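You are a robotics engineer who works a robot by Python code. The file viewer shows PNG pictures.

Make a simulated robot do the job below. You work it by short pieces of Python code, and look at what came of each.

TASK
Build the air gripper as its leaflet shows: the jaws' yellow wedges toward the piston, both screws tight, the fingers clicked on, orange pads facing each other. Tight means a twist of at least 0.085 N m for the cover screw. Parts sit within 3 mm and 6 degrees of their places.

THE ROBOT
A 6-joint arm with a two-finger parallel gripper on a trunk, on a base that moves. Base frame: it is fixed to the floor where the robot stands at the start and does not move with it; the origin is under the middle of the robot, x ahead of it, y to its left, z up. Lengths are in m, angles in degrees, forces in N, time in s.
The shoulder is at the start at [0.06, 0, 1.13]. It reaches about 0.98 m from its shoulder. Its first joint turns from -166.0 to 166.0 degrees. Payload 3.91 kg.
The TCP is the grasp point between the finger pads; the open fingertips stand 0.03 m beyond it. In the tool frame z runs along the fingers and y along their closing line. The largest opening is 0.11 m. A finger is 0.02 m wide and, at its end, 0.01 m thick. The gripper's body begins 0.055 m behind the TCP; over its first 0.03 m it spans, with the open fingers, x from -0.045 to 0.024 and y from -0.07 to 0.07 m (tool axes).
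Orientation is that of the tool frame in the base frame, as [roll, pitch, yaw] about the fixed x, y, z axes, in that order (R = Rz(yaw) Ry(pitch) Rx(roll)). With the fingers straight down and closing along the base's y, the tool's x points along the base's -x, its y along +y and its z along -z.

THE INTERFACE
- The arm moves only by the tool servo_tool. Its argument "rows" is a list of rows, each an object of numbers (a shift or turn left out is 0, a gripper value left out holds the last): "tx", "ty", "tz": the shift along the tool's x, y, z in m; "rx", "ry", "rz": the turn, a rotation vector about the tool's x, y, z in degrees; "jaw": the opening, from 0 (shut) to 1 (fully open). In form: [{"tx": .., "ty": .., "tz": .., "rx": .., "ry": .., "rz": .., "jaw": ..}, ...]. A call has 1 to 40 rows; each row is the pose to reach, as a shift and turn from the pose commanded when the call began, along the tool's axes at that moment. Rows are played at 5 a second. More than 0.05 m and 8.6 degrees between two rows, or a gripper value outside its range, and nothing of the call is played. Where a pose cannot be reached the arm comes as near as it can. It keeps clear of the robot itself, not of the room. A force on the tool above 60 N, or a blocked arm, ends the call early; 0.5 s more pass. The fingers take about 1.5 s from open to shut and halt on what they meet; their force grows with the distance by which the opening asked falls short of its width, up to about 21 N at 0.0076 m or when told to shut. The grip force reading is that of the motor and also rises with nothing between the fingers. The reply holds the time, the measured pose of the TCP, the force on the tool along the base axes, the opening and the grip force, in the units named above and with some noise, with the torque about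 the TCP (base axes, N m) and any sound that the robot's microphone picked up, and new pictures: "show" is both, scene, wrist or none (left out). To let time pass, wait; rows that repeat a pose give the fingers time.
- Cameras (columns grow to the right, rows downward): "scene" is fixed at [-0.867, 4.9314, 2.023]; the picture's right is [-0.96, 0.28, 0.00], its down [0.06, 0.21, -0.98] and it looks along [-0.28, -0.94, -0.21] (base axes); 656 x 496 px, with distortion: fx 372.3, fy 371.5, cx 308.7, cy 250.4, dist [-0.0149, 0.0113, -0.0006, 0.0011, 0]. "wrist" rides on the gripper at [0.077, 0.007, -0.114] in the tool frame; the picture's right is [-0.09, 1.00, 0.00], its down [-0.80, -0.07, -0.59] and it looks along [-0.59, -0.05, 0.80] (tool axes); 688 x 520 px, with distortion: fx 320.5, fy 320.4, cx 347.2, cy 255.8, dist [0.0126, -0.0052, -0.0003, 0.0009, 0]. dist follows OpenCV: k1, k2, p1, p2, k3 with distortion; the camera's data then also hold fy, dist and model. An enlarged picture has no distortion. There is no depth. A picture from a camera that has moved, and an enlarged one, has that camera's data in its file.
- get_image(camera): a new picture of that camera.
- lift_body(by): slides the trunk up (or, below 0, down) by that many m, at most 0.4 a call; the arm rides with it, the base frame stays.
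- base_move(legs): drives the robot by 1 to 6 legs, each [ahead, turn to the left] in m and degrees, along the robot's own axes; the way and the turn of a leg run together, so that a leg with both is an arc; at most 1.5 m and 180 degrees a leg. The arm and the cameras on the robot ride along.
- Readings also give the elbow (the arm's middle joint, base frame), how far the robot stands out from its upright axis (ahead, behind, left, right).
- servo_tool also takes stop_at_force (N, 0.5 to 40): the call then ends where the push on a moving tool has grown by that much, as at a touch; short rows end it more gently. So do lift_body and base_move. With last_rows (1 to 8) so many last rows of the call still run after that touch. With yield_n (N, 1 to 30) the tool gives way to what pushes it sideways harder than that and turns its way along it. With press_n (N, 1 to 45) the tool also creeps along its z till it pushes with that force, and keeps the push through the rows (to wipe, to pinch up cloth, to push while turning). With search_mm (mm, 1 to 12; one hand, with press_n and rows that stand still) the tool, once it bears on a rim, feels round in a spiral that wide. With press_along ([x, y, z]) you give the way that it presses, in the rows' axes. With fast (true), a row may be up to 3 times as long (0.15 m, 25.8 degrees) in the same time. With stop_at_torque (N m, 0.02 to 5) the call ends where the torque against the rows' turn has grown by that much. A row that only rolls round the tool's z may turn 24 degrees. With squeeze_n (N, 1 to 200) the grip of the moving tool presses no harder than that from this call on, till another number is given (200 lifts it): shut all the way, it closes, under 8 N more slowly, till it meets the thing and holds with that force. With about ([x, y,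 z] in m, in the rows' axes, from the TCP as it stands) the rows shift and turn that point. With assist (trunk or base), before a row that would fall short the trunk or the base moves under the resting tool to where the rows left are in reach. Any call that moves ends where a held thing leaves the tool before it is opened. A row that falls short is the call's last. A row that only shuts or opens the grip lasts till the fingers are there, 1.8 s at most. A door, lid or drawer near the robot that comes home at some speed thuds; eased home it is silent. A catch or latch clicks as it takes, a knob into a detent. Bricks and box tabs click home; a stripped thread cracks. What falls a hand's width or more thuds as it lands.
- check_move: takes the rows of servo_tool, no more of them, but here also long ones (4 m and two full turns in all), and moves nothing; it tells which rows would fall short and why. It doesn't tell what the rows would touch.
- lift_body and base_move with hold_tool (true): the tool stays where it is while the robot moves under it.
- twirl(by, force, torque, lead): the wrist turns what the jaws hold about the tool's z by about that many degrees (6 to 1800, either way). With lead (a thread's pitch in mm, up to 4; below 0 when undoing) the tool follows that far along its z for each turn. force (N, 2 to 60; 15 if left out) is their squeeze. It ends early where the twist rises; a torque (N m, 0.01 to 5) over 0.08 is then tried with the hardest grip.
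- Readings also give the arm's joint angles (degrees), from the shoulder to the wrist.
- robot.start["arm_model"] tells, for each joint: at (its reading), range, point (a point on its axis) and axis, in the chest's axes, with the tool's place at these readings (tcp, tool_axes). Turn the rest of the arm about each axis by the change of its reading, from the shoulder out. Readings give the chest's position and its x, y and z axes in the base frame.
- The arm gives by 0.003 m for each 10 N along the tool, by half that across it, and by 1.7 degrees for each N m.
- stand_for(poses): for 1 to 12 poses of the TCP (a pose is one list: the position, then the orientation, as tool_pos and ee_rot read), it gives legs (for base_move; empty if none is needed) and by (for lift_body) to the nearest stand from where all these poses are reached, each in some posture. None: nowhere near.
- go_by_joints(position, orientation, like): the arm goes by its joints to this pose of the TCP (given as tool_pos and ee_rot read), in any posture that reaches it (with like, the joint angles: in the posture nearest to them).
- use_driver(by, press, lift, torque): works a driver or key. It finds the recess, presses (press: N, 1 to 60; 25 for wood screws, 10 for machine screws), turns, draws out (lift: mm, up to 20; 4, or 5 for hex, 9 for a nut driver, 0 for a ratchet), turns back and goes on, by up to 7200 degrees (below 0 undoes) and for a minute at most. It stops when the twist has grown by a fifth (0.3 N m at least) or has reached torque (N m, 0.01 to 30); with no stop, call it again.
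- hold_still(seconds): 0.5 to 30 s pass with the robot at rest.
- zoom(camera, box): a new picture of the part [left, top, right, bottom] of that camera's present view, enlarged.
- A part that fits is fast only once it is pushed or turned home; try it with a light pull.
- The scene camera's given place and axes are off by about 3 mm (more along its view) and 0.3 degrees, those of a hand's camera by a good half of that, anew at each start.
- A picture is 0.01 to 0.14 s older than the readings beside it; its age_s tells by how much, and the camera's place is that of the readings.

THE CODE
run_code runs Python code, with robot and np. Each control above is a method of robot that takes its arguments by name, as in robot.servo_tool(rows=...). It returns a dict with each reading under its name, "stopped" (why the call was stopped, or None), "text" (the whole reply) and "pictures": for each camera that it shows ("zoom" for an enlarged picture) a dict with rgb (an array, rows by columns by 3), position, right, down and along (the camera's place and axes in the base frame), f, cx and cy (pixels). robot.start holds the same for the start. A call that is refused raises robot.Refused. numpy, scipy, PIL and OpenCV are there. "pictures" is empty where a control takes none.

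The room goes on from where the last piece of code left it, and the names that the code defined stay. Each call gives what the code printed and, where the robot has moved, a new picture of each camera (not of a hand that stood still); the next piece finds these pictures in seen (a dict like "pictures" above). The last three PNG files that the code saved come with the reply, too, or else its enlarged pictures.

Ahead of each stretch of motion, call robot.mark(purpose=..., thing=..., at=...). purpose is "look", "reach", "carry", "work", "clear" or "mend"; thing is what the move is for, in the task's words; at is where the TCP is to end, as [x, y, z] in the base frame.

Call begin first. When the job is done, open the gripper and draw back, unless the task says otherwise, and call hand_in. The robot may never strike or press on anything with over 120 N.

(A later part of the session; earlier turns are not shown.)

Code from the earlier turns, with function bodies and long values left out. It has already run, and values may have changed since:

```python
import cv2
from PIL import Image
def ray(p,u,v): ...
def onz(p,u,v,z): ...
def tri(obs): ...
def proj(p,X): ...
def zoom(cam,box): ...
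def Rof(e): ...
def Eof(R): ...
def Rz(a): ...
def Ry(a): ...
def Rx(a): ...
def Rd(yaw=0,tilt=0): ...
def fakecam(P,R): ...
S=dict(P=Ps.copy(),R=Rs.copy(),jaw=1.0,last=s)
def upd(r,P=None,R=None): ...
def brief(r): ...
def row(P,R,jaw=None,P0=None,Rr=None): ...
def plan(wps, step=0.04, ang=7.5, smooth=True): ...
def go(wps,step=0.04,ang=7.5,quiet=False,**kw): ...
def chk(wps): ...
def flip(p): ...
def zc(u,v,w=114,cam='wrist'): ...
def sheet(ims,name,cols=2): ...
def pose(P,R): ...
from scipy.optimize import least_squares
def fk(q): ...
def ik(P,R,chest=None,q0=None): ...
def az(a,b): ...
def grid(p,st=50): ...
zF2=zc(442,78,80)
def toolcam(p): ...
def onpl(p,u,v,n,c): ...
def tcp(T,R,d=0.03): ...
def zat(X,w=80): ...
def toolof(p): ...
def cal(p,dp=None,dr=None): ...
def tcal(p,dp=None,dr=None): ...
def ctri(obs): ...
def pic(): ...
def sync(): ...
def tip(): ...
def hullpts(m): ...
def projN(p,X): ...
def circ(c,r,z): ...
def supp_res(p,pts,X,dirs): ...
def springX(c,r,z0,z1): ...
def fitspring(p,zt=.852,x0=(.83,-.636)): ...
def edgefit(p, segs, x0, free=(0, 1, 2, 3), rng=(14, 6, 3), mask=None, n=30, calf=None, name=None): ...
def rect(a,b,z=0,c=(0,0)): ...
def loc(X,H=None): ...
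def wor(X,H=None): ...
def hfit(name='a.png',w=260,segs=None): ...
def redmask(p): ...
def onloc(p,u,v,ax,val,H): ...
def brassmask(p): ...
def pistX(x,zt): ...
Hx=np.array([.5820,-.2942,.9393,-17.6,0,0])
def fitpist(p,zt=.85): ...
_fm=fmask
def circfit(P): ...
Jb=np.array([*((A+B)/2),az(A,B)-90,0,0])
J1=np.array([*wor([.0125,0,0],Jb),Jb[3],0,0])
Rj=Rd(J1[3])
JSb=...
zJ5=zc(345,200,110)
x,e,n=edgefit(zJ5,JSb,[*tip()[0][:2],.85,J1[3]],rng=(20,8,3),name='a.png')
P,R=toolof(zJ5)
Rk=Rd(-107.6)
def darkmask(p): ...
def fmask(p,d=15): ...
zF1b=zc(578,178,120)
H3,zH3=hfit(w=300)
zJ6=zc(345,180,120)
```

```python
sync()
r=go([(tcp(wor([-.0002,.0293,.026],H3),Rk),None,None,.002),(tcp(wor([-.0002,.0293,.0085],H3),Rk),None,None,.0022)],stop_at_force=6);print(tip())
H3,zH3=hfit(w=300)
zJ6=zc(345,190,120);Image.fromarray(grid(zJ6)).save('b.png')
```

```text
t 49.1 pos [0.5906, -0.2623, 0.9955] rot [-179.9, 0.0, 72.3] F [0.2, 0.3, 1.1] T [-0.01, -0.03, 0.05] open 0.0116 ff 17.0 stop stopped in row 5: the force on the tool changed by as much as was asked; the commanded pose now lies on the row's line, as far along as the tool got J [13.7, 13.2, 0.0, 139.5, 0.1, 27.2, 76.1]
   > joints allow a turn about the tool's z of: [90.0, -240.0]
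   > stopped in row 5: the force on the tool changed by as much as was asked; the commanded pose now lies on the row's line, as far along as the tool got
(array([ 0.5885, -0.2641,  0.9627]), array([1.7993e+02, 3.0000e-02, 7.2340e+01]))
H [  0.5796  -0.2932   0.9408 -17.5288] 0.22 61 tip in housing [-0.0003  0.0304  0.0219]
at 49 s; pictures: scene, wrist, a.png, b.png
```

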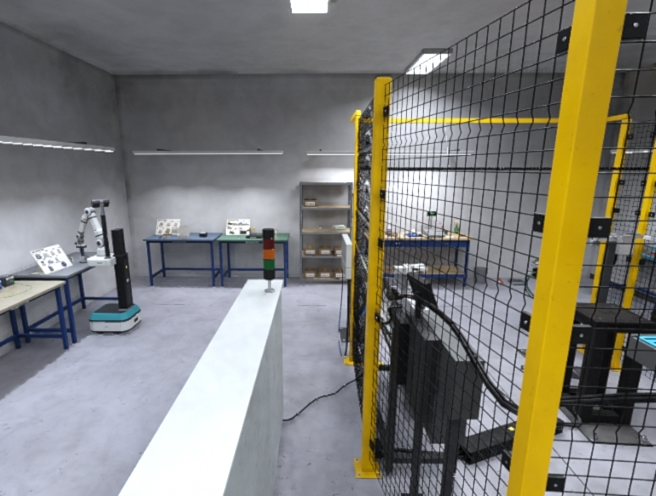

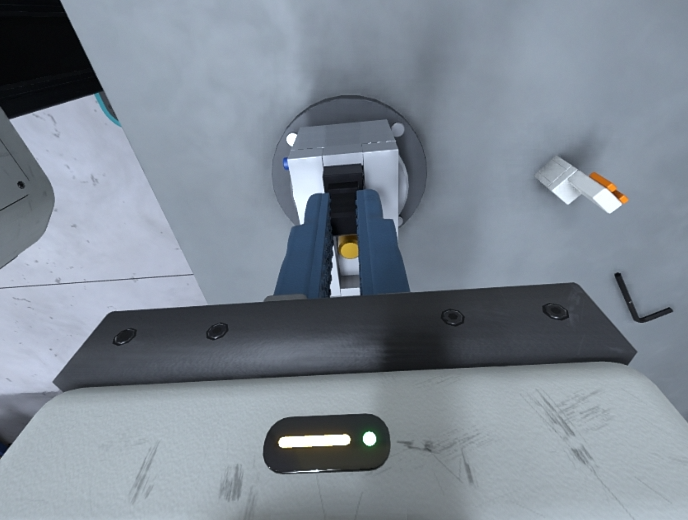

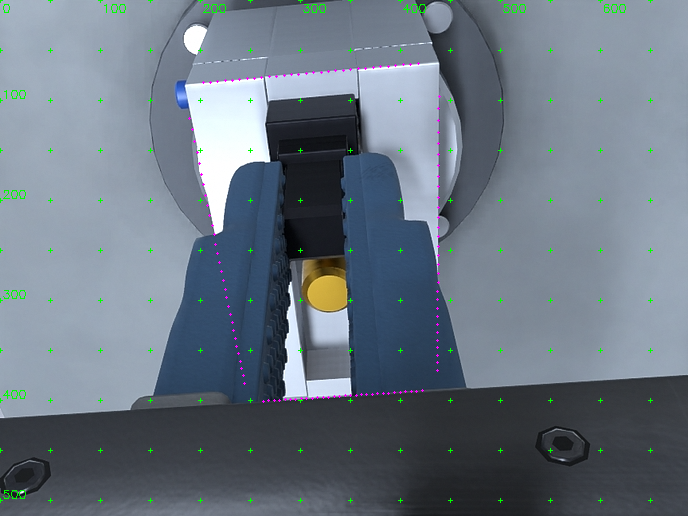

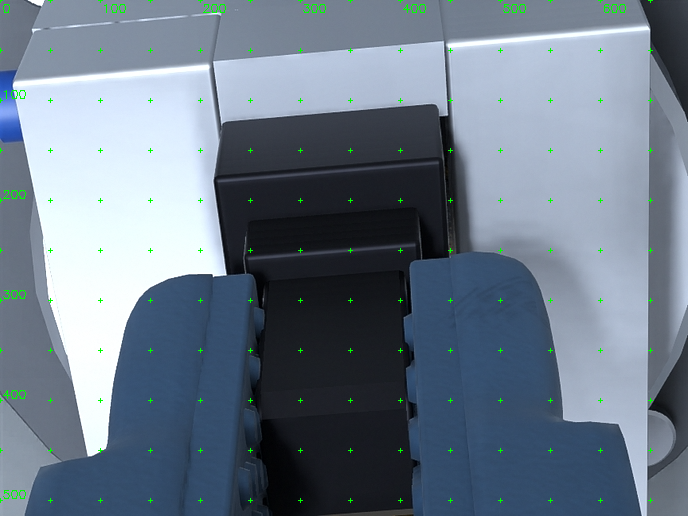

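```python
sync()
r=go([(tcp(wor([-.0001,.0284,.0226],H3),Rk),None,None,.0012),(tcp(wor([-.0001,.0284,.0065],H3),Rk),None,None,.0022)],stop_at_force=6);print(tip())
H3,zH3=hfit(w=300)
zJ6=zc(345,190,120);Image.fromarray(grid(zJ6)).save('b.png')
```

```text
t 50.5 pos [0.5885, -0.2666, 0.9931] rot [-179.8, 0.0, 72.3] F [-0.1, -0.5, -0.2] T [-0.01, 0.0, 0.01] open 0.0116 ff 16.8 stop stopped in row 4: the force on the tool changed by as much as was asked; the commanded pose now lies on the row's line, as far along as the tool got J [14.2, 13.4, 0.0, 139.3, 0.0, 27.3, 75.6]
   > joints allow a turn about the tool's z of: [90.0, -240.0]
   > stopped in row 4: the force on the tool changed by as much as was asked; the commanded pose now lies on the row's line, as far along as the tool got
(array([ 0.5878, -0.2672,  0.9627]), array([-1.7997e+02,  1.0000e-02,  7.2360e+01]))
H [  0.5797  -0.2934   0.9404 -17.5318] 0.28 62 tip in housing [-0.0002  0.0274  0.0223]
at 50 s; pictures: scene, wrist, a.png, b.png
```

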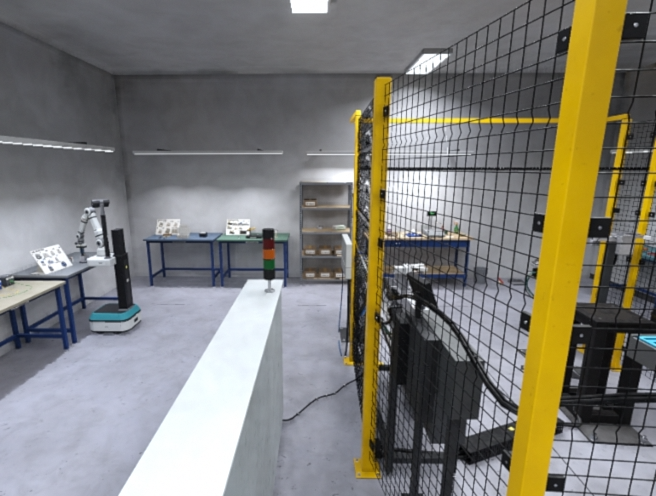

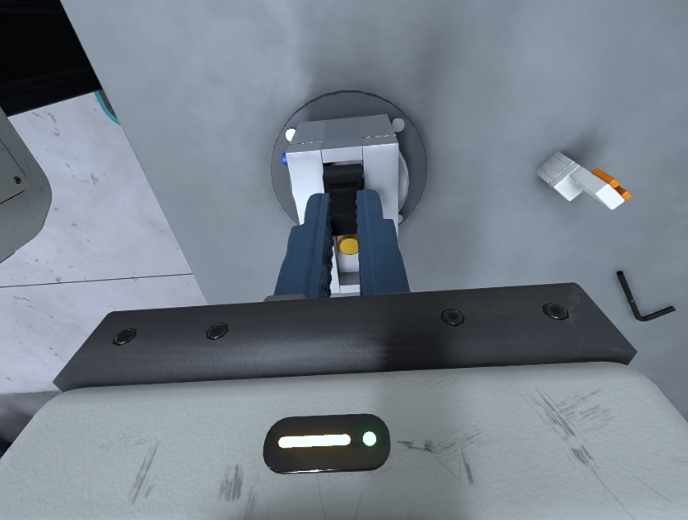

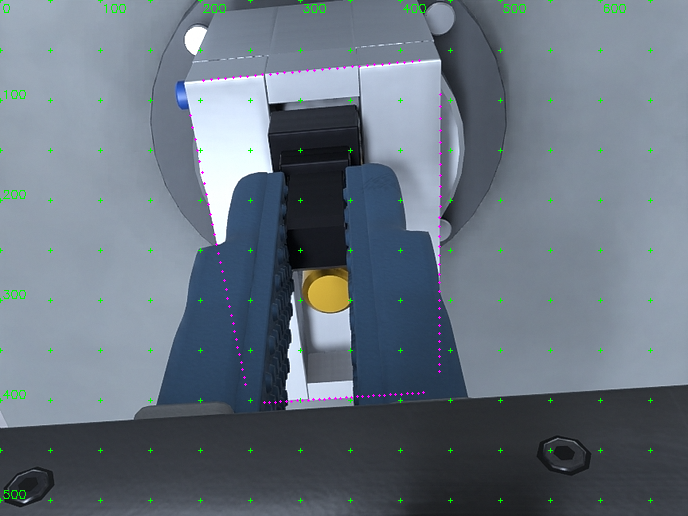

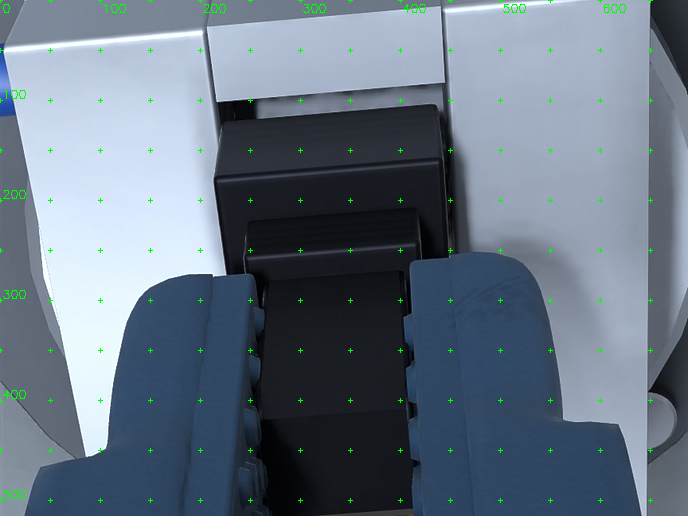

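```python
sync()
r=go([(S['P']+Rz(Hx[3])@[.0004,.0004,.0004],None,None)],quiet=True)
r=robot.servo_tool(rows=[{}]*10,press_n=7,search_mm=1.5);upd(r);brief(r);print(tip())
H3,zH3=hfit(w=300)
zJ6=zc(345,190,120);Image.fromarray(grid(zJ6)).save('b.png')
```

```text
t 55.8 pos [0.588, -0.2654, 0.9788] rot [179.4, 0.1, 72.2] F [-0.7, -0.4, -0.1] T [-0.02, 0.0, -0.01] open 0.0116 ff 17.4 stop stopped in row 10: it sank and bears again, or is held from two sides; the commanded pose is now the measured one J [14.0, 15.3, 0.0, 140.2, 0.0, 23.9, 76.0]
   > mean force: [0.14, 0.3, 3.66]
   > joints allow a turn about the tool's z of: [90.0, -250.0]
   > the tool went since the first touch: [-0.0008, 0.0016, -0.014]
   > stopped in row 10: it sank and bears again, or is held from two sides; the commanded pose is now the measured one
(array([ 0.5899, -0.2669,  0.9503]), array([1.7939e+02, 1.7000e-01, 7.2210e+01]))
H [  0.5812  -0.2943   0.9412 -17.5562] 0.21 52 tip in housing [0.     0.0288 0.0091]
at 56 s; pictures: scene, wrist, a.png, b.png
```

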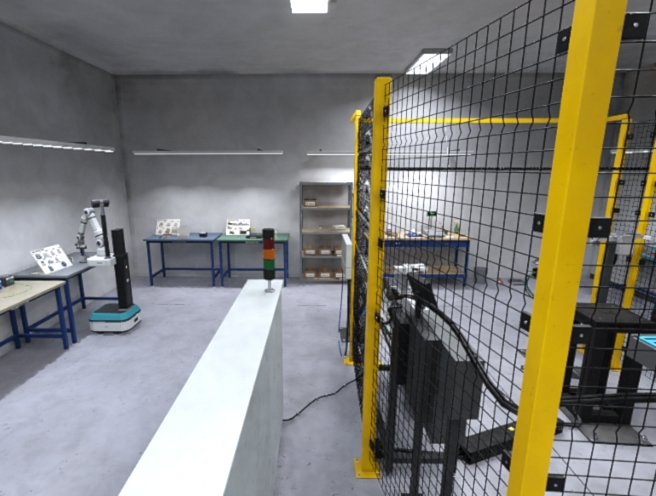

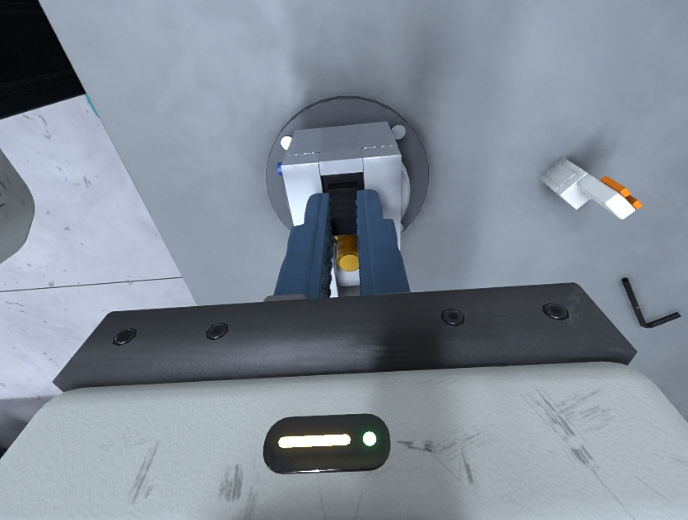

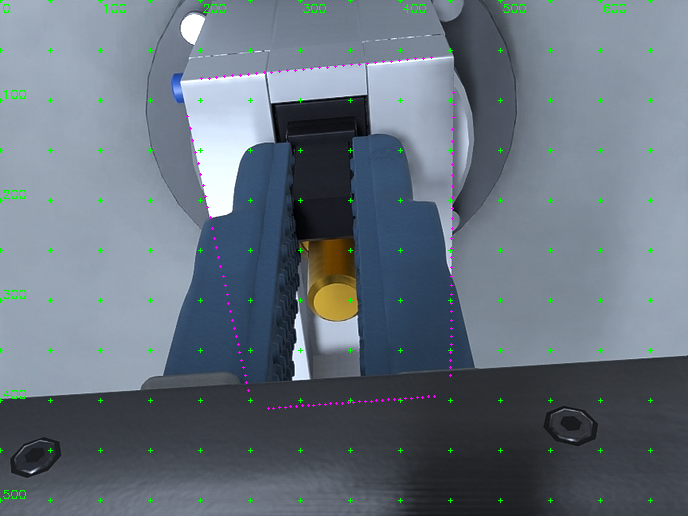

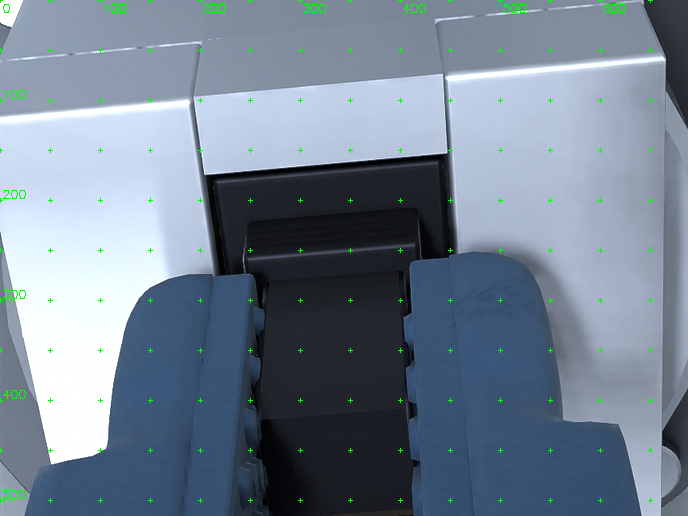

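```python
p=cal(zF2)
A,B,C=[onz(p,u,v,.85) for u,v in [(294,77),(400,80),(257,172)]];print(A,B,C,az(A,B),az(A,C),np.linalg.norm(A-B),np.linalg.norm(A-C))
F2b=np.array([*((A+B)/2),az(A,C),0,0])
print('step top',onloc(zF2,420,200,0,0,F2b),'blade foot',onloc(zF2,398,255,1,.0092,F2b),'blade top',onloc(zF2,420,387,1,.0092,F2b),onloc(zF2,405,424,1,.0092,F2b))
print('rail',[onpl(tcal(seen['wrist']),u,v,[1,0,0],.024).round(3) for u,v in [(55,388),(635,352),(108,313),(578,283)]])
zF1c=zc(592,188,130)
sheet([grid(zF1c),zc(78,245,50,'scene')['rgb'],zc(70,295,70,'scene')['rgb'],grid(zF1b)],'a.png')
```

```text
[ 0.90566173 -0.40589184  0.85      ] [ 0.91783579 -0.38921097  0.85      ] [ 0.92235109 -0.41844144  0.85      ] 53.8772192915712 -36.941403725585985 0.020650888506335802 0.020881258899574043
step top [0.     0.0099 0.0291] blade foot [0.0099 0.0092 0.0318] blade top [0.0107 0.0092 0.0624] [0.0184 0.0092 0.0635]
rail [array([ 0.024, -0.051, -0.077]), array([ 0.024,  0.053, -0.076]), array([ 0.024, -0.053, -0.058]), array([ 0.024,  0.054, -0.058])]
at 56 s; pictures: a.png
```

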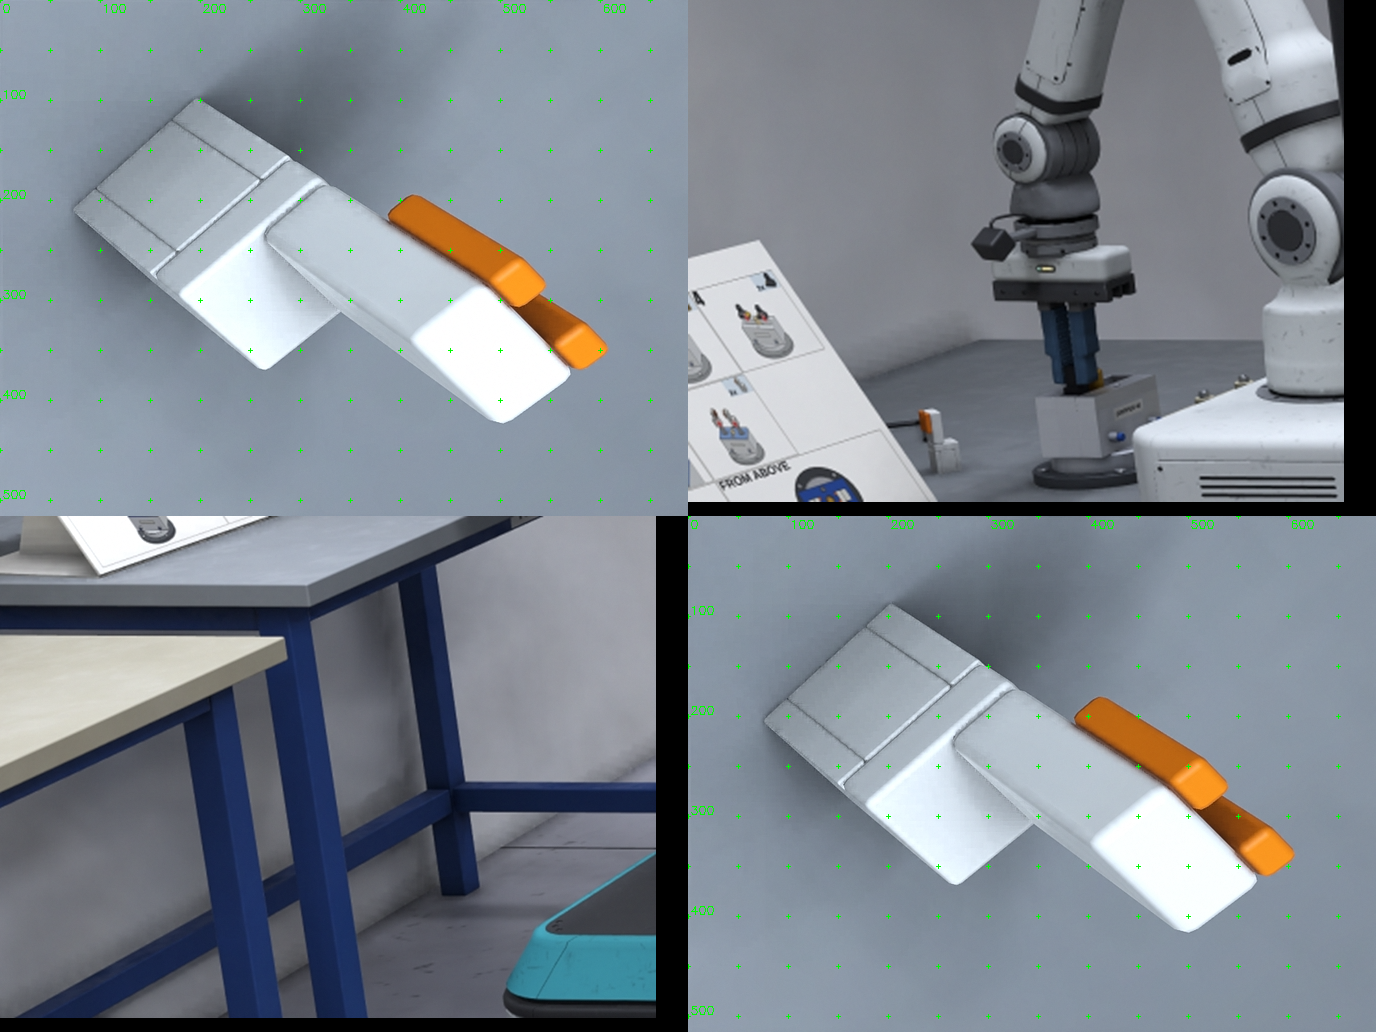

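```python
sync();R2=Rd(-47.2,30)
J2=np.array([.9932,-.546,.85,132.8,0,0])
G2=wor([-.003,0,.0275],J2)
wp=[(tcp(wor([0,.029,.045]),Rk),Rk,0.25,.02),(tcp([.66,-.32,1.02],Rd(-90,4)),Rd(-90,4),None),(tcp([.90,-.47,.98],Rd(-52,27)),Rd(-52,27),None),(tcp(G2,R2,.09),R2,None,.03),(tcp(G2,R2,.060),R2,None,.012)]
chk(wp+[(tcp(G2,R2),R2)])
robot.mark(purpose='clear',thing='first jaw',at=list(wp[0][0]))
r=go([(S['P'],None,0.22)],quiet=True)
robot.mark(purpose='reach',thing='second jaw',at=list(tcp(G2,R2)))
r=go(wp);print(tip())
zJ7=zat(wor([.005,0,.02],J2),130);Image.fromarray(grid(zJ7)).save('a.png')
```

```text
every row is in reach
t 60.6 pos [0.9751, -0.524, 0.9284] rot [-179.9, 30.0, 133.0] F [-0.7, 0.3, -0.2] T [-0.05, 0.0, 0.02] open 0.0273 ff 0.2 stop None J [13.1, 62.0, 0.0, 62.6, -17.7, 27.5, 29.9]
   > joints allow a turn about the tool's z of: [140.0, -200.0]
(array([ 0.9848, -0.5346,  0.9018]), array([-179.99,   30.12,  132.9 ]))
at 61 s; pictures: scene, wrist, a.png
```

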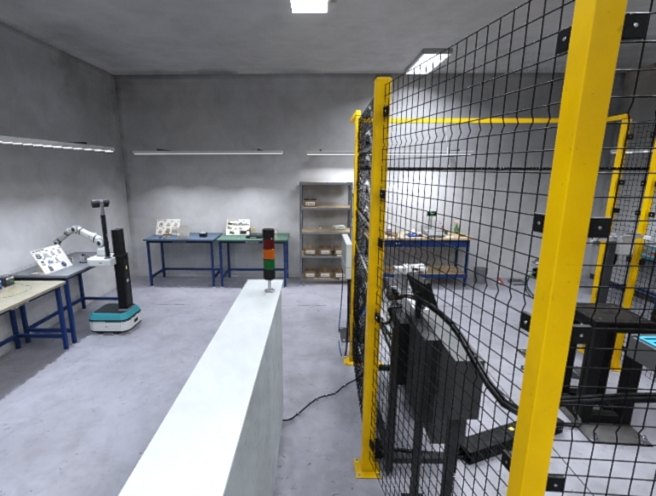

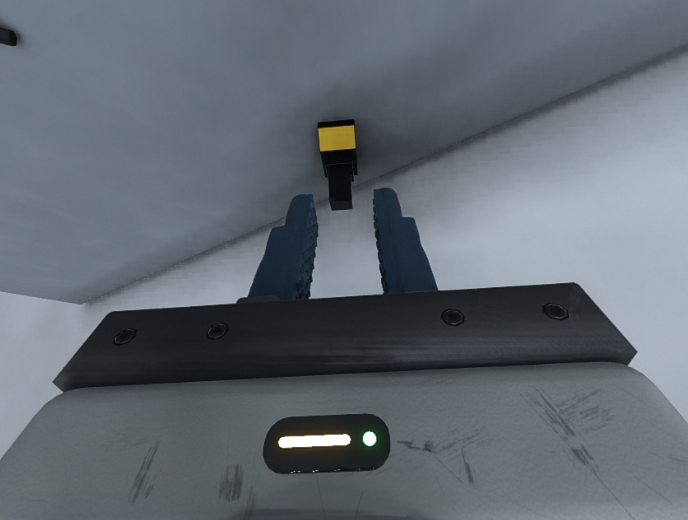

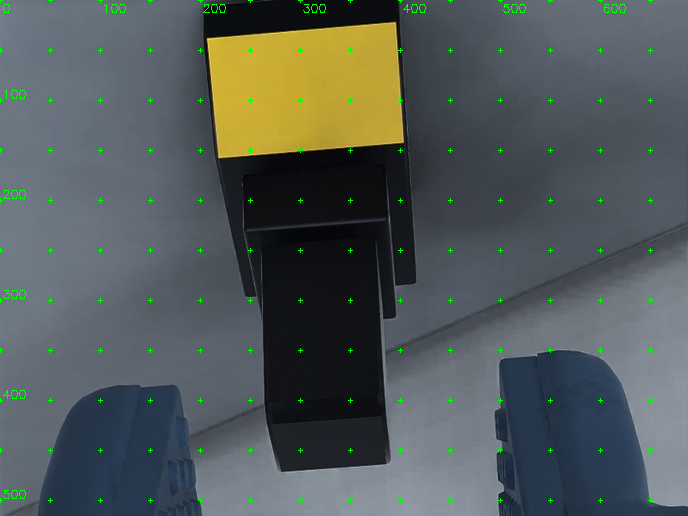

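```python
def pnp(p,M,U,x0,free=(0,1,2,3)):
    c=cal(p);M=np.array(M,float);U=np.array(U,float);x=np.array(x0,float);free=list(free)
    def f(y):
        z=x.copy();z[free]=y;return (projN(c,M@(Rz(z[3])@Rx(z[4])@Ry(z[5])).T+z[:3])-U).ravel()
    o=least_squares(f,x[free],x_scale=np.array([.001]*3+[1]*3)[free]);x[free]=o.x;return x,o.fun.round(1)
JM=[(.0188,.0096,.0047),(.0188,-.0096,.0047),(.0113,.0096,.0137),(.0113,-.0096,.0137),(-.0125,.01,.0134),(-.0125,-.01,.0134),(-.0046,.006,.042),(-.0046,-.006,.042)]
U=[(207,38),(396,22),(219,158),(404,142),(245,297),(416,284),(279,471),(390,463)]
x,res=pnp(zJ7,JM,U,J2);print(x.round(4),res)
x2,res=pnp(zJ7,JM,U,J2,(0,1,3));print(x2.round(4),res)
print([onz(cal(zJ7),u,v,.85)@np.array([.953,-.302,0]) for u,v in [(400,348),(688,222)]])
```

```text
[  0.9922  -0.546    0.8495 132.5374   0.       0.    ] [ 0.5 -0.5 -0.3 -0.7  0.1  0.1 -0.2  0.9  0.4  0.9  0.5  0.5 -1.6 -0.4
  0.8 -0.7]
[  0.9918  -0.5455   0.85   132.538    0.       0.    ] [ 0.1 -1.2  0.  -1.4 -0.3 -0.1  0.1  0.7  0.1  1.3  0.8  0.9 -1.8  0.7
  1.1  0.3]
[np.float64(1.1511241271501906), np.float64(1.1506999743222113)]
at 61 s; pictures: none, as the robot has not moved
```

```python
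J2=x.copy();sync();R2=Rd(J2[3]-180,30);G2=wor([-.003,0,.0280],J2)
r=go([(tcp(G2,R2),R2,0.2,.008)]);print(tip())
r=go([(S['P'],None,0.0)],squeeze_n=7.5);print(tip())
zJ8=zc(342,212,170);Image.fromarray(grid(zJ8)).save('a.png')
```

```text
t 62.0 pos [0.9837, -0.538, 0.9049] rot [-180.0, 29.8, 132.7] F [-0.4, -0.3, 0.1] T [-0.02, 0.05, 0.01] open 0.0215 ff 0.0 stop None J [13.7, 66.7, 0.0, 56.5, -16.6, 28.9, 28.5]
   > joints allow a turn about the tool's z of: [140.0, -200.0]
(array([ 0.9938, -0.5481,  0.8788]), array([-179.96,   29.87,  132.6 ]))
t 63.2 pos [0.9837, -0.5378, 0.9052] rot [-180.0, 29.8, 132.7] F [0.0, -0.1, 0.5] T [0.01, 0.01, 0.03] open 0.0116 ff 5.9 stop None J [13.7, 66.7, 0.0, 56.4, -16.5, 29.0, 28.4]
   > mean force: [-0.01, -0.04, 0.16]
   > joints allow a turn about the tool's z of: [140.0, -200.0]
(array([ 0.9938, -0.548 ,  0.879 ]), array([-179.96,   29.84,  132.6 ]))
at 63 s; pictures: scene, wrist, a.png
```

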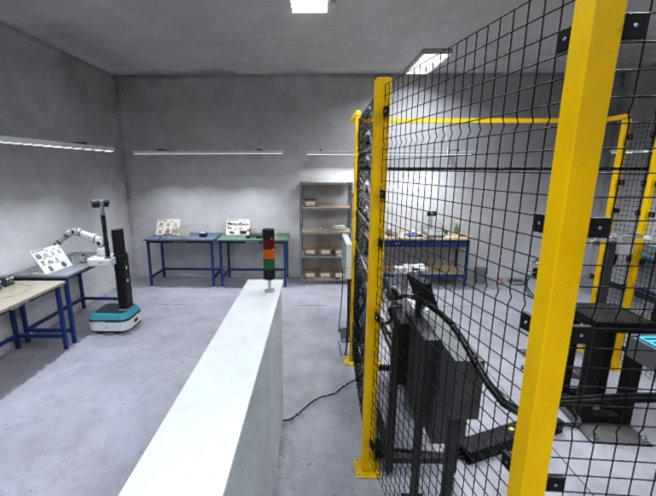

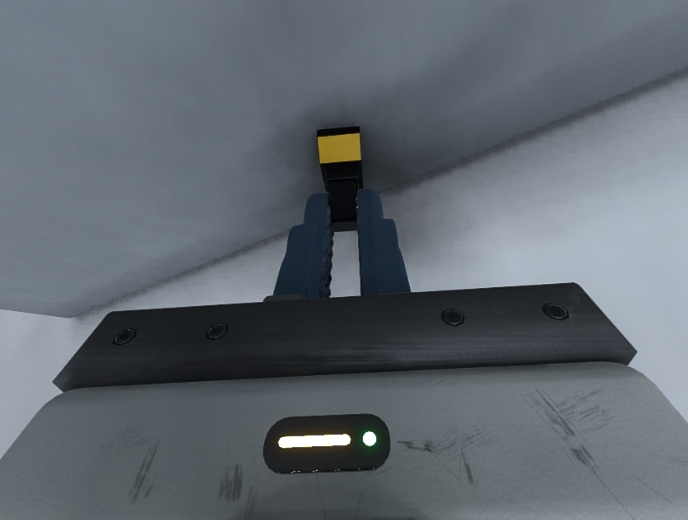

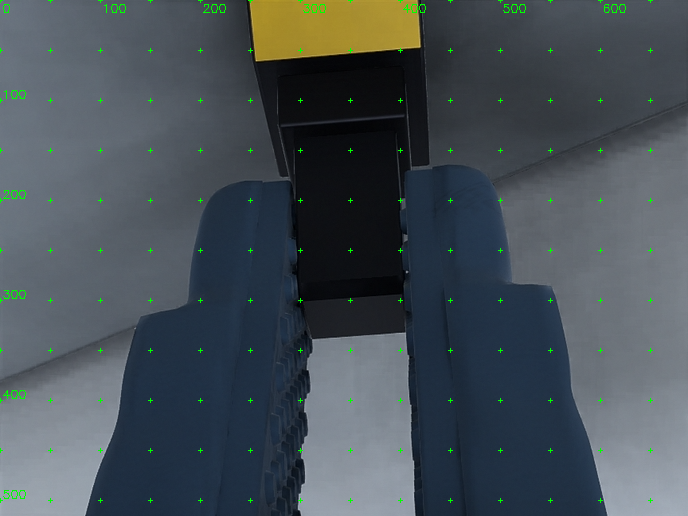

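```python
zJ8=zc(342,180,160)
JSf=[(JM[0],JM[1]),(JM[2],JM[3]),(JM[0],JM[2]),(JM[1],JM[3]),((-.0046,.005,.042),(-.0046,-.005,.042)),((-.0125,.01,.0134),(-.0125,.0085,.0134)),((-.0125,-.01,.0134),(-.0125,-.0085,.0134)),((-.0125,.01,.0134),(.005,.01,.0134)),((-.0125,-.01,.0134),(.005,-.01,.0134))]
x,e,n=edgefit(zJ8,JSf,J2,rng=(10,5,3),name='b.png');print(x,e,n)
P,R=toolof(zJ8);inP=R.T@(x[:3]-P);inR=R.T@Rz(x[3]);print(inP)
def place(X,yaw):   # tool pose that puts the held part at X with that yaw
    R=Rz(yaw)@inR.T;return np.array(X)-R@inP,R
sync()
wp=[(*place(x[:3]+[-.008,.008,.04],x[3]),None,.02),(*place([.88,-.48,.975],120),None),(*place(wor([.04,-.035,.05]),78),None),(*place(wor([0,-.029,.03]),72.4),None,.02),(*place(wor([0,-.029,.008]),72.4),None,.008)]
for w in wp:print(ik(w[0],w[1]))
chk(wp+[place(wor([0,-.03,-.014]),72.4)])
```

```text
[  0.99087244  -0.5447885    0.84985229 132.62672343   0.
   0.        ] 0.42 210
[1.82686429e-02 4.17072909e-05 5.31482764e-02]
(array([ 13.,  61.,   0.,  61., -16.,  30.,  29.]), 0.0)
(array([ 12.,  40.,   0.,  90., -33.,  28.,  57.]), 0.0)
(array([  5.,  12.,   0., 135., -51.,  39., 122.]), 0.0)
(array([  4.,  12.,   0., 140., -54.,  38., 132.]), 0.0)
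(array([  4.,  16.,   0., 141., -58.,  36., 138.]), 0.0)
every row is in reach
at 63 s; pictures: scene, wrist, b.png
```

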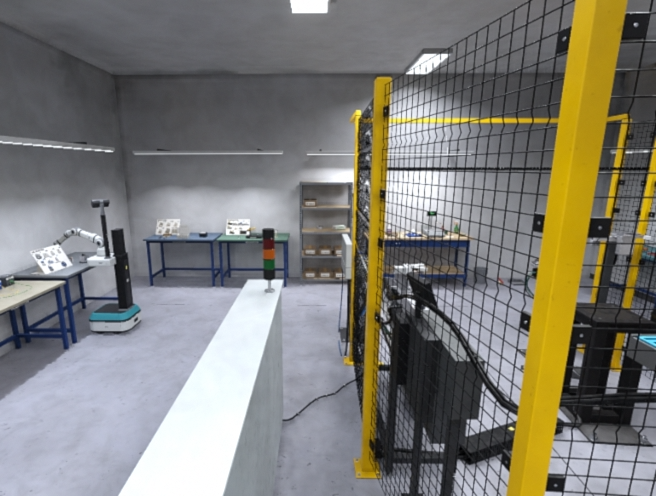

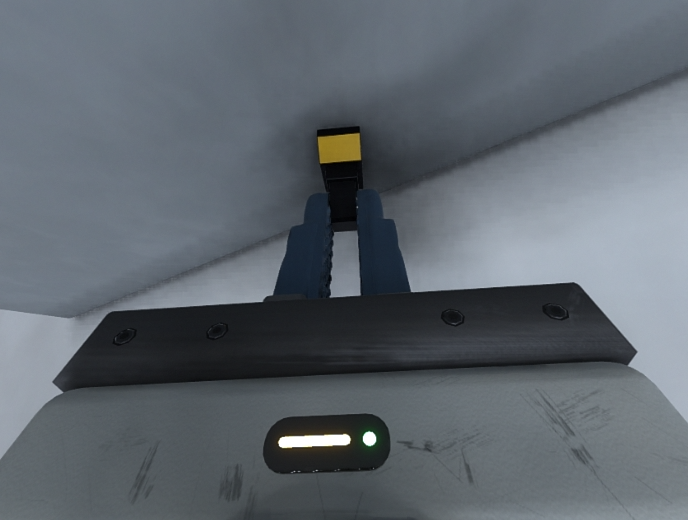

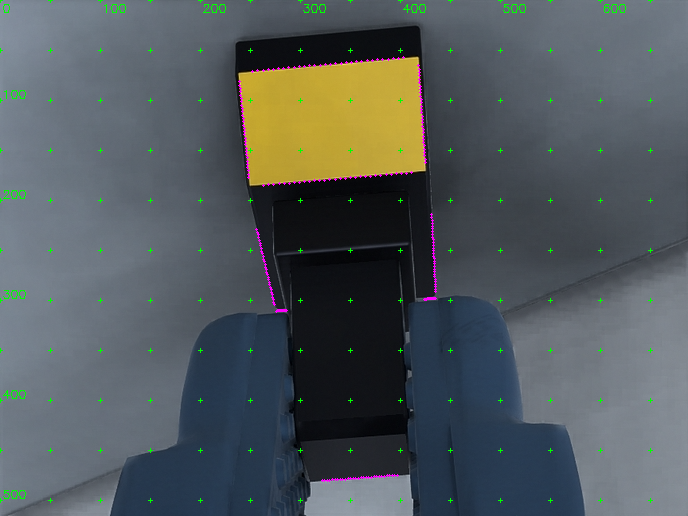

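```python
Hk=np.array([.5803,-.2942,.9405,-17.58,0,0])
wp=[(*place(x[:3]+[-.008,.008,.04],x[3]),None,.02),(*place([.88,-.48,.975],120),None),(*place(wor([.04,-.035,.05],Hk),78),None),(*place(wor([0,-.0295,.03],Hk),72.42),None,.02),(*place(wor([0,-.0295,.006],Hk),72.42),None,.006)]
robot.mark(purpose='carry',thing='second jaw',at=list(place(wor([0,-.03,-.014],Hk),72.4)[0]))
r=go(wp,squeeze_n=18,ang=6);print(tip())
H3,zH3=hfit(w=330)
zJ9=zc(342,170,180)
def held(p):
    P,R=toolof(p);Rw=R@inR;return np.array([*(P+R@inP),np.degrees(np.arctan2(Rw[1,0],Rw[0,0])),0,0]),Rw[:,2].round(4)
x9,e,n=edgefit(zJ9,JSf,held(zJ9)[0],rng=(10,5,3),name='b.png');print(loc(x9[:3],H3),x9[3]-H3[3],e,n,loc(held(zJ9)[0][:3],H3),held(zJ9)[1])
```

```text
t 68.0 pos [0.5739, -0.3124, 0.9979] rot [-179.9, 29.7, 72.6] F [0.0, 0.3, -1.1] T [0.0, 0.01, 0.0] open 0.0111 ff 16.6 stop None J [5.0, 16.0, 0.0, 141.4, -59.2, 35.0, 138.0]
   > joints allow a turn about the tool's z of: [30.0, -310.0]
(array([ 0.5693, -0.3286,  0.9723]), array([179.99,  29.74,  72.4 ]))
H [  0.58    -0.2946   0.9406 -17.6506] 0.04 66 tip in housing [ 0.0001 -0.0357  0.0317]
[ 0.0001 -0.0311  0.0025] 89.9781305299386 0.24 161 [ 0.0001 -0.0313  0.0025] [-0.0014 -0.0014  1.    ]
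at 68 s; pictures: scene, wrist, a.png, b.png
```

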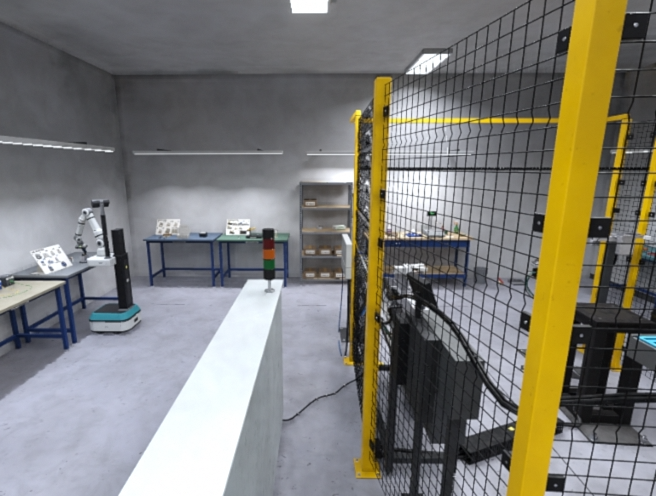

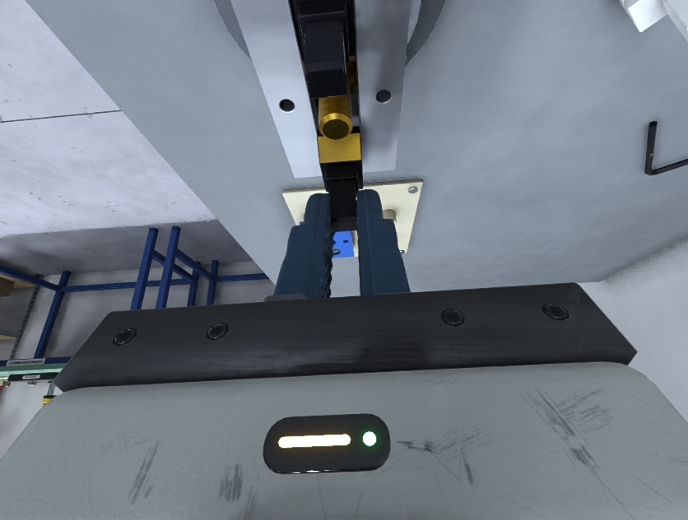

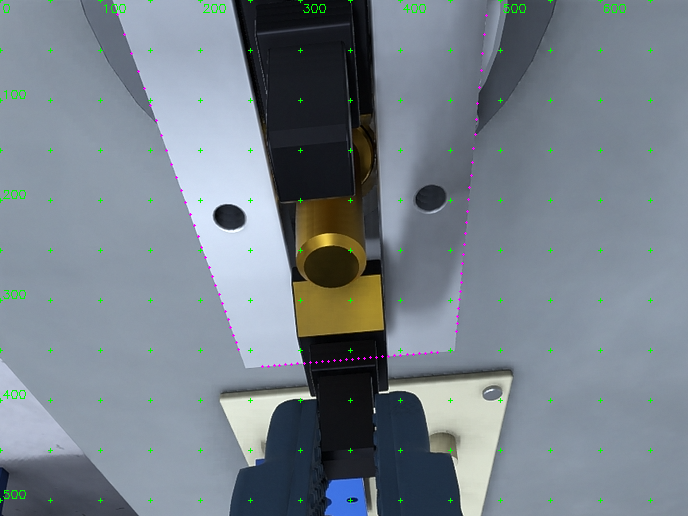

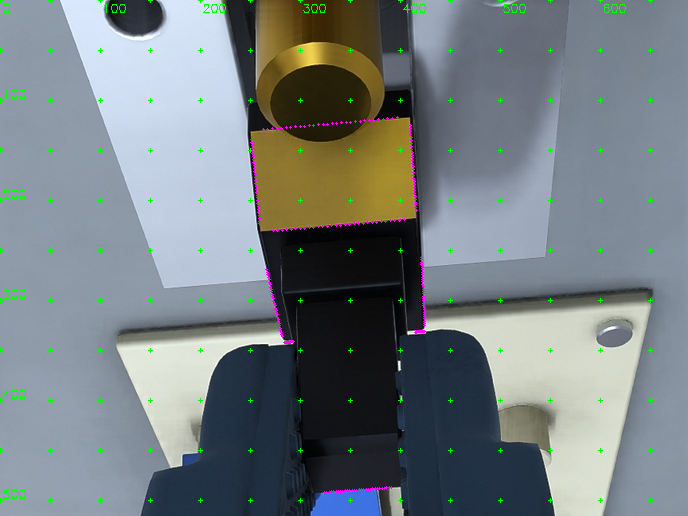

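```python
def dl(v): return Rz(Hx[3])@np.array(v,float)
sync();P0=S['P'].copy()
r=go([(P0+dl([-.0001,.0027,0]),None,None,.0015),(P0+dl([-.0001,.0027,-.013]),None,None,.002)],stop_at_force=6);print(tip())
H3,zH3=hfit(w=330);print(loc(held(zH3)[0][:3],H3),held(zH3)[0][3]-H3[3])
Image.fromarray(grid(zc(342,150,150))).save('b.png')
```

```text
t 70.1 pos [0.5761, -0.3095, 0.9873] rot [-180.0, 29.6, 72.6] F [0.0, 1.1, -0.8] T [0.04, 0.02, 0.02] open 0.0111 ff 16.7 stop None J [4.6, 17.9, 0.0, 141.6, -61.6, 34.0, 141.4]
   > joints allow a turn about the tool's z of: [30.0, -310.0]
(array([ 0.5706, -0.3234,  0.9612]), array([179.94,  29.63,  72.32]))
H [  0.5803  -0.2919   0.9412 -17.7183] 0.04 61 tip in housing [ 0.0004 -0.033   0.02  ]
[ 0.0004 -0.0285 -0.0091] 90.11497935039935
at 70 s; pictures: scene, wrist, a.png, b.png
```

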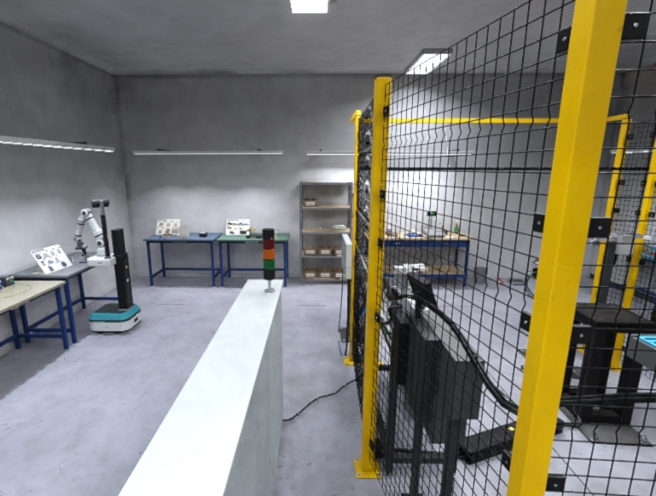

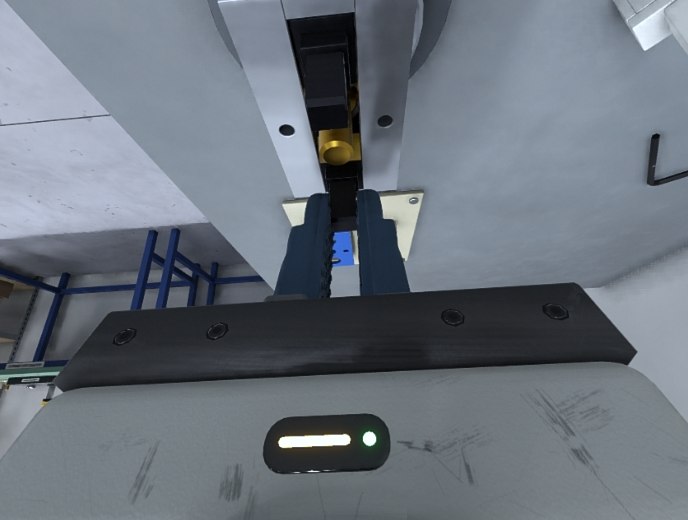

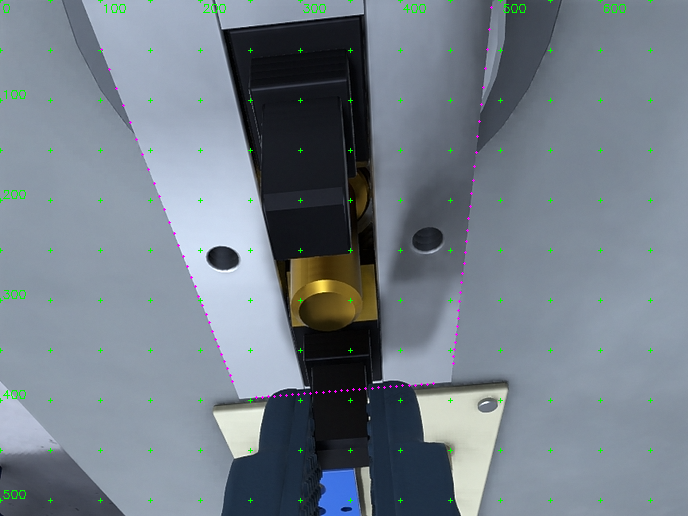

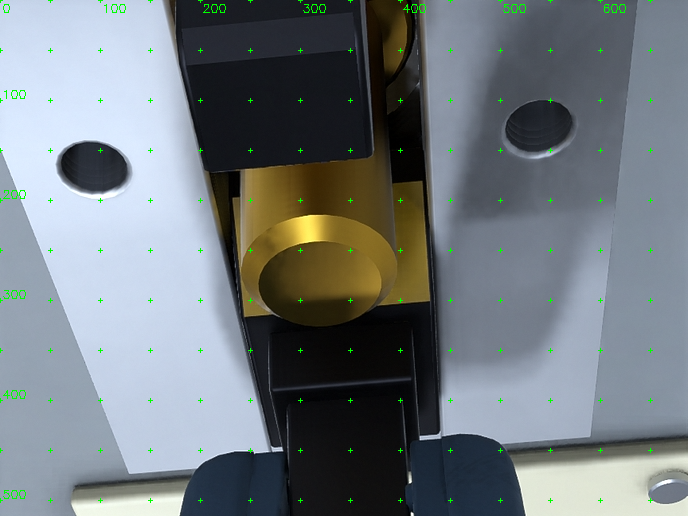

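```python
sync();P0=S['P'].copy()
r=go([(P0+dl([-.0002,-.0012,-.002]),None,None,.0015),(P0+dl([-.0002,-.0012,-.008]),None,None,.0015)],stop_at_force=4);print(tip())
H3,zH3=hfit(w=330);print(loc(held(zH3)[0][:3],H3),held(zH3)[0][3]-H3[3])
zb=zc(342,180,80);Image.fromarray(grid(zb)).save('b.png')
```

```text
t 71.9 pos [0.5754, -0.3111, 0.9817] rot [-180.0, 29.7, 72.5] F [-0.4, 0.0, 0.6] T [-0.01, -0.01, -0.03] open 0.0111 ff 16.9 stop stopped in row 6: the force on the tool changed by as much as was asked; the commanded pose now lies on the row's line, as far along as the tool got J [4.8, 18.9, 0.0, 141.8, -63.3, 33.5, 143.3]
   > joints allow a turn about the tool's z of: [30.0, -310.0]
   > stopped in row 6: the force on the tool changed by as much as was asked; the commanded pose now lies on the row's line, as far along as the tool got
(array([ 0.5694, -0.3255,  0.9549]), array([179.91,  29.61,  72.29]))
H [  0.5796  -0.2947   0.9407 -17.6721] 0.05 63 tip in housing [-0.0004 -0.0324  0.0142]
[-0.0003 -0.028  -0.0149] 90.0577959798943
at 72 s; pictures: scene, wrist, a.png, b.png
```

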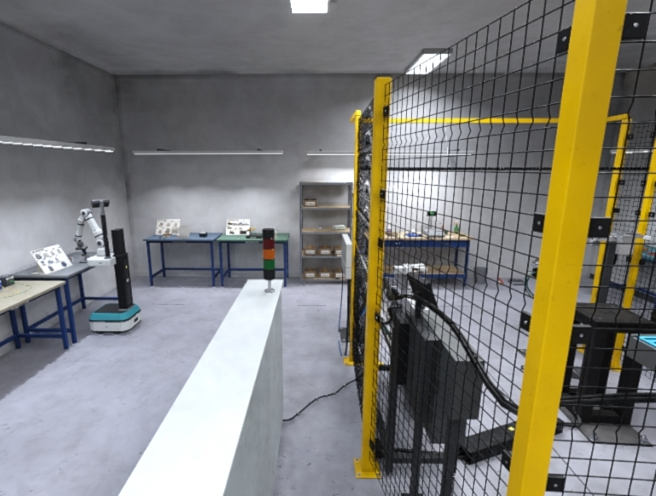

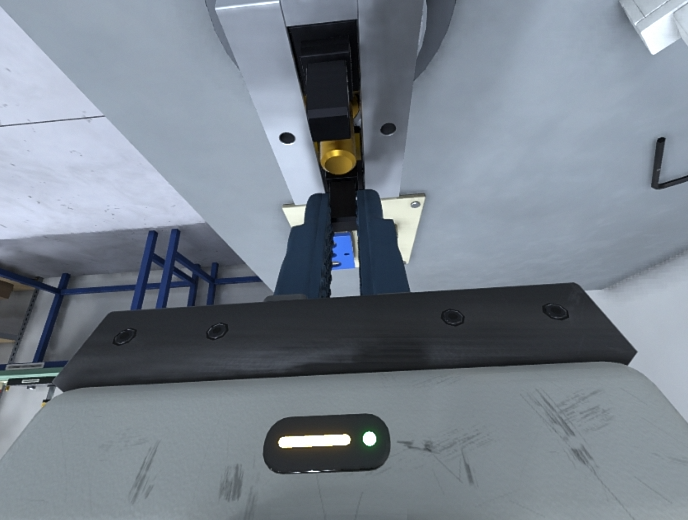

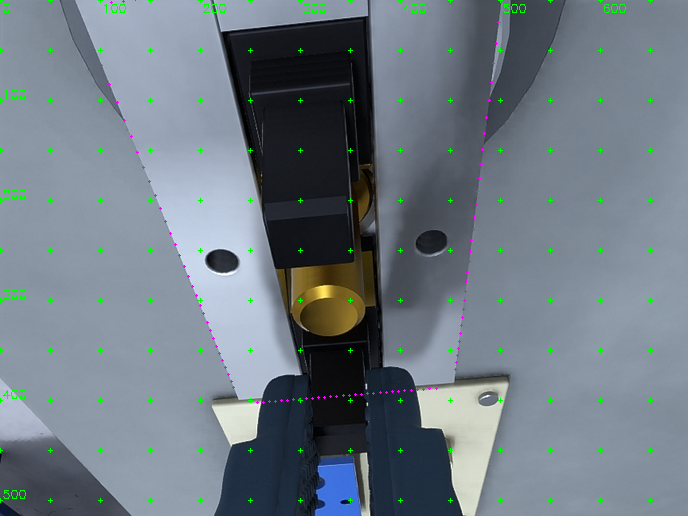

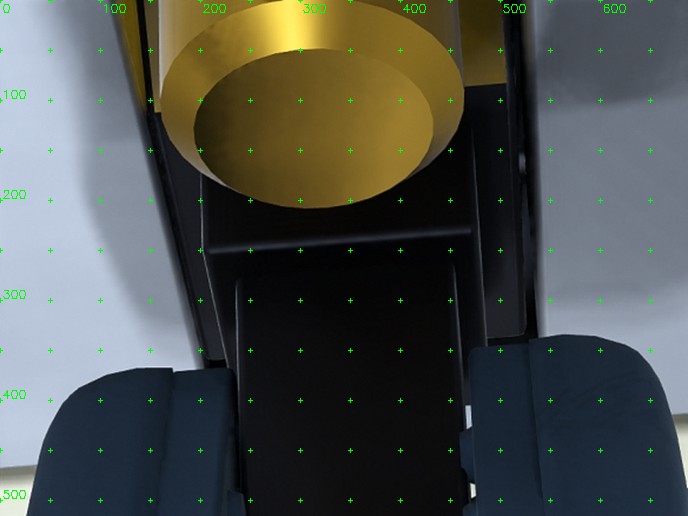

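```python
hb=[onloc(zb,u,v,2,-.0006,H3) for u,v in [(505,336),(215,359)]];print(hb)
print('jaw1 heel',[onloc(zH3,u,v,2,-.0006,H3) for u,v in [(229,36),(362,23)]],'end',[onloc(zH3,u,v,2,0,H3) for u,v in [(222,31),(367,17)]])
d=-.0423-np.mean(hb,0)[1];print(d)
sync();P0=S['P'].copy()
r=go([(P0+dl([.0001,d,.0002]),None,None,.001)],stop_at_force=4);print(tip())
H3,zH3=hfit(w=330);print(loc(held(zH3)[0][:3],H3),held(zH3)[0][3]-H3[3])
zb=zc(342,180,80);Image.fromarray(grid(zb)).save('b.png')
print([onloc(zb,u,v,2,-.0006,H3) for u,v in [(505,336),(215,359)]])
```

```text
[array([ 0.0083, -0.0388, -0.0006]), array([-0.0096, -0.0387, -0.0006])]
jaw1 heel [array([-0.0095,  0.0434, -0.0006]), array([ 0.0095,  0.0432, -0.0006])] end [array([-0.0102,  0.0445,  0.    ]), array([0.0103, 0.0443, 0.    ])]
-0.0035499999999999976
t 73.6 pos [0.5752, -0.3146, 0.9807] rot [-180.0, 29.6, 72.5] F [0.0, -0.1, 0.9] T [0.05, 0.01, 0.04] open 0.0111 ff 16.6 stop stopped in row 4: the force on the tool changed by as much as was asked; the commanded pose now lies on the row's line, as far along as the tool got J [5.2, 19.0, 0.0, 141.6, -63.4, 33.4, 143.0]
   > joints allow a turn about the tool's z of: [30.0, -310.0]
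   > stopped in row 4: the force on the tool changed by as much as was asked; the commanded pose now lies on the row's line, as far along as the tool got
(array([ 0.5708, -0.3297,  0.9559]), array([179.93,  29.67,  72.34]))
H [  0.5816  -0.2946   0.9416 -17.6455] 0.0 64 tip in housing [ 0.0003 -0.0367  0.0143]
[ 0.0004 -0.0322 -0.0149] 90.07307183424857
[array([ 0.009 , -0.043 , -0.0006]), array([-0.0089, -0.043 , -0.0006])]
at 74 s; pictures: scene, wrist, a.png, b.png
```

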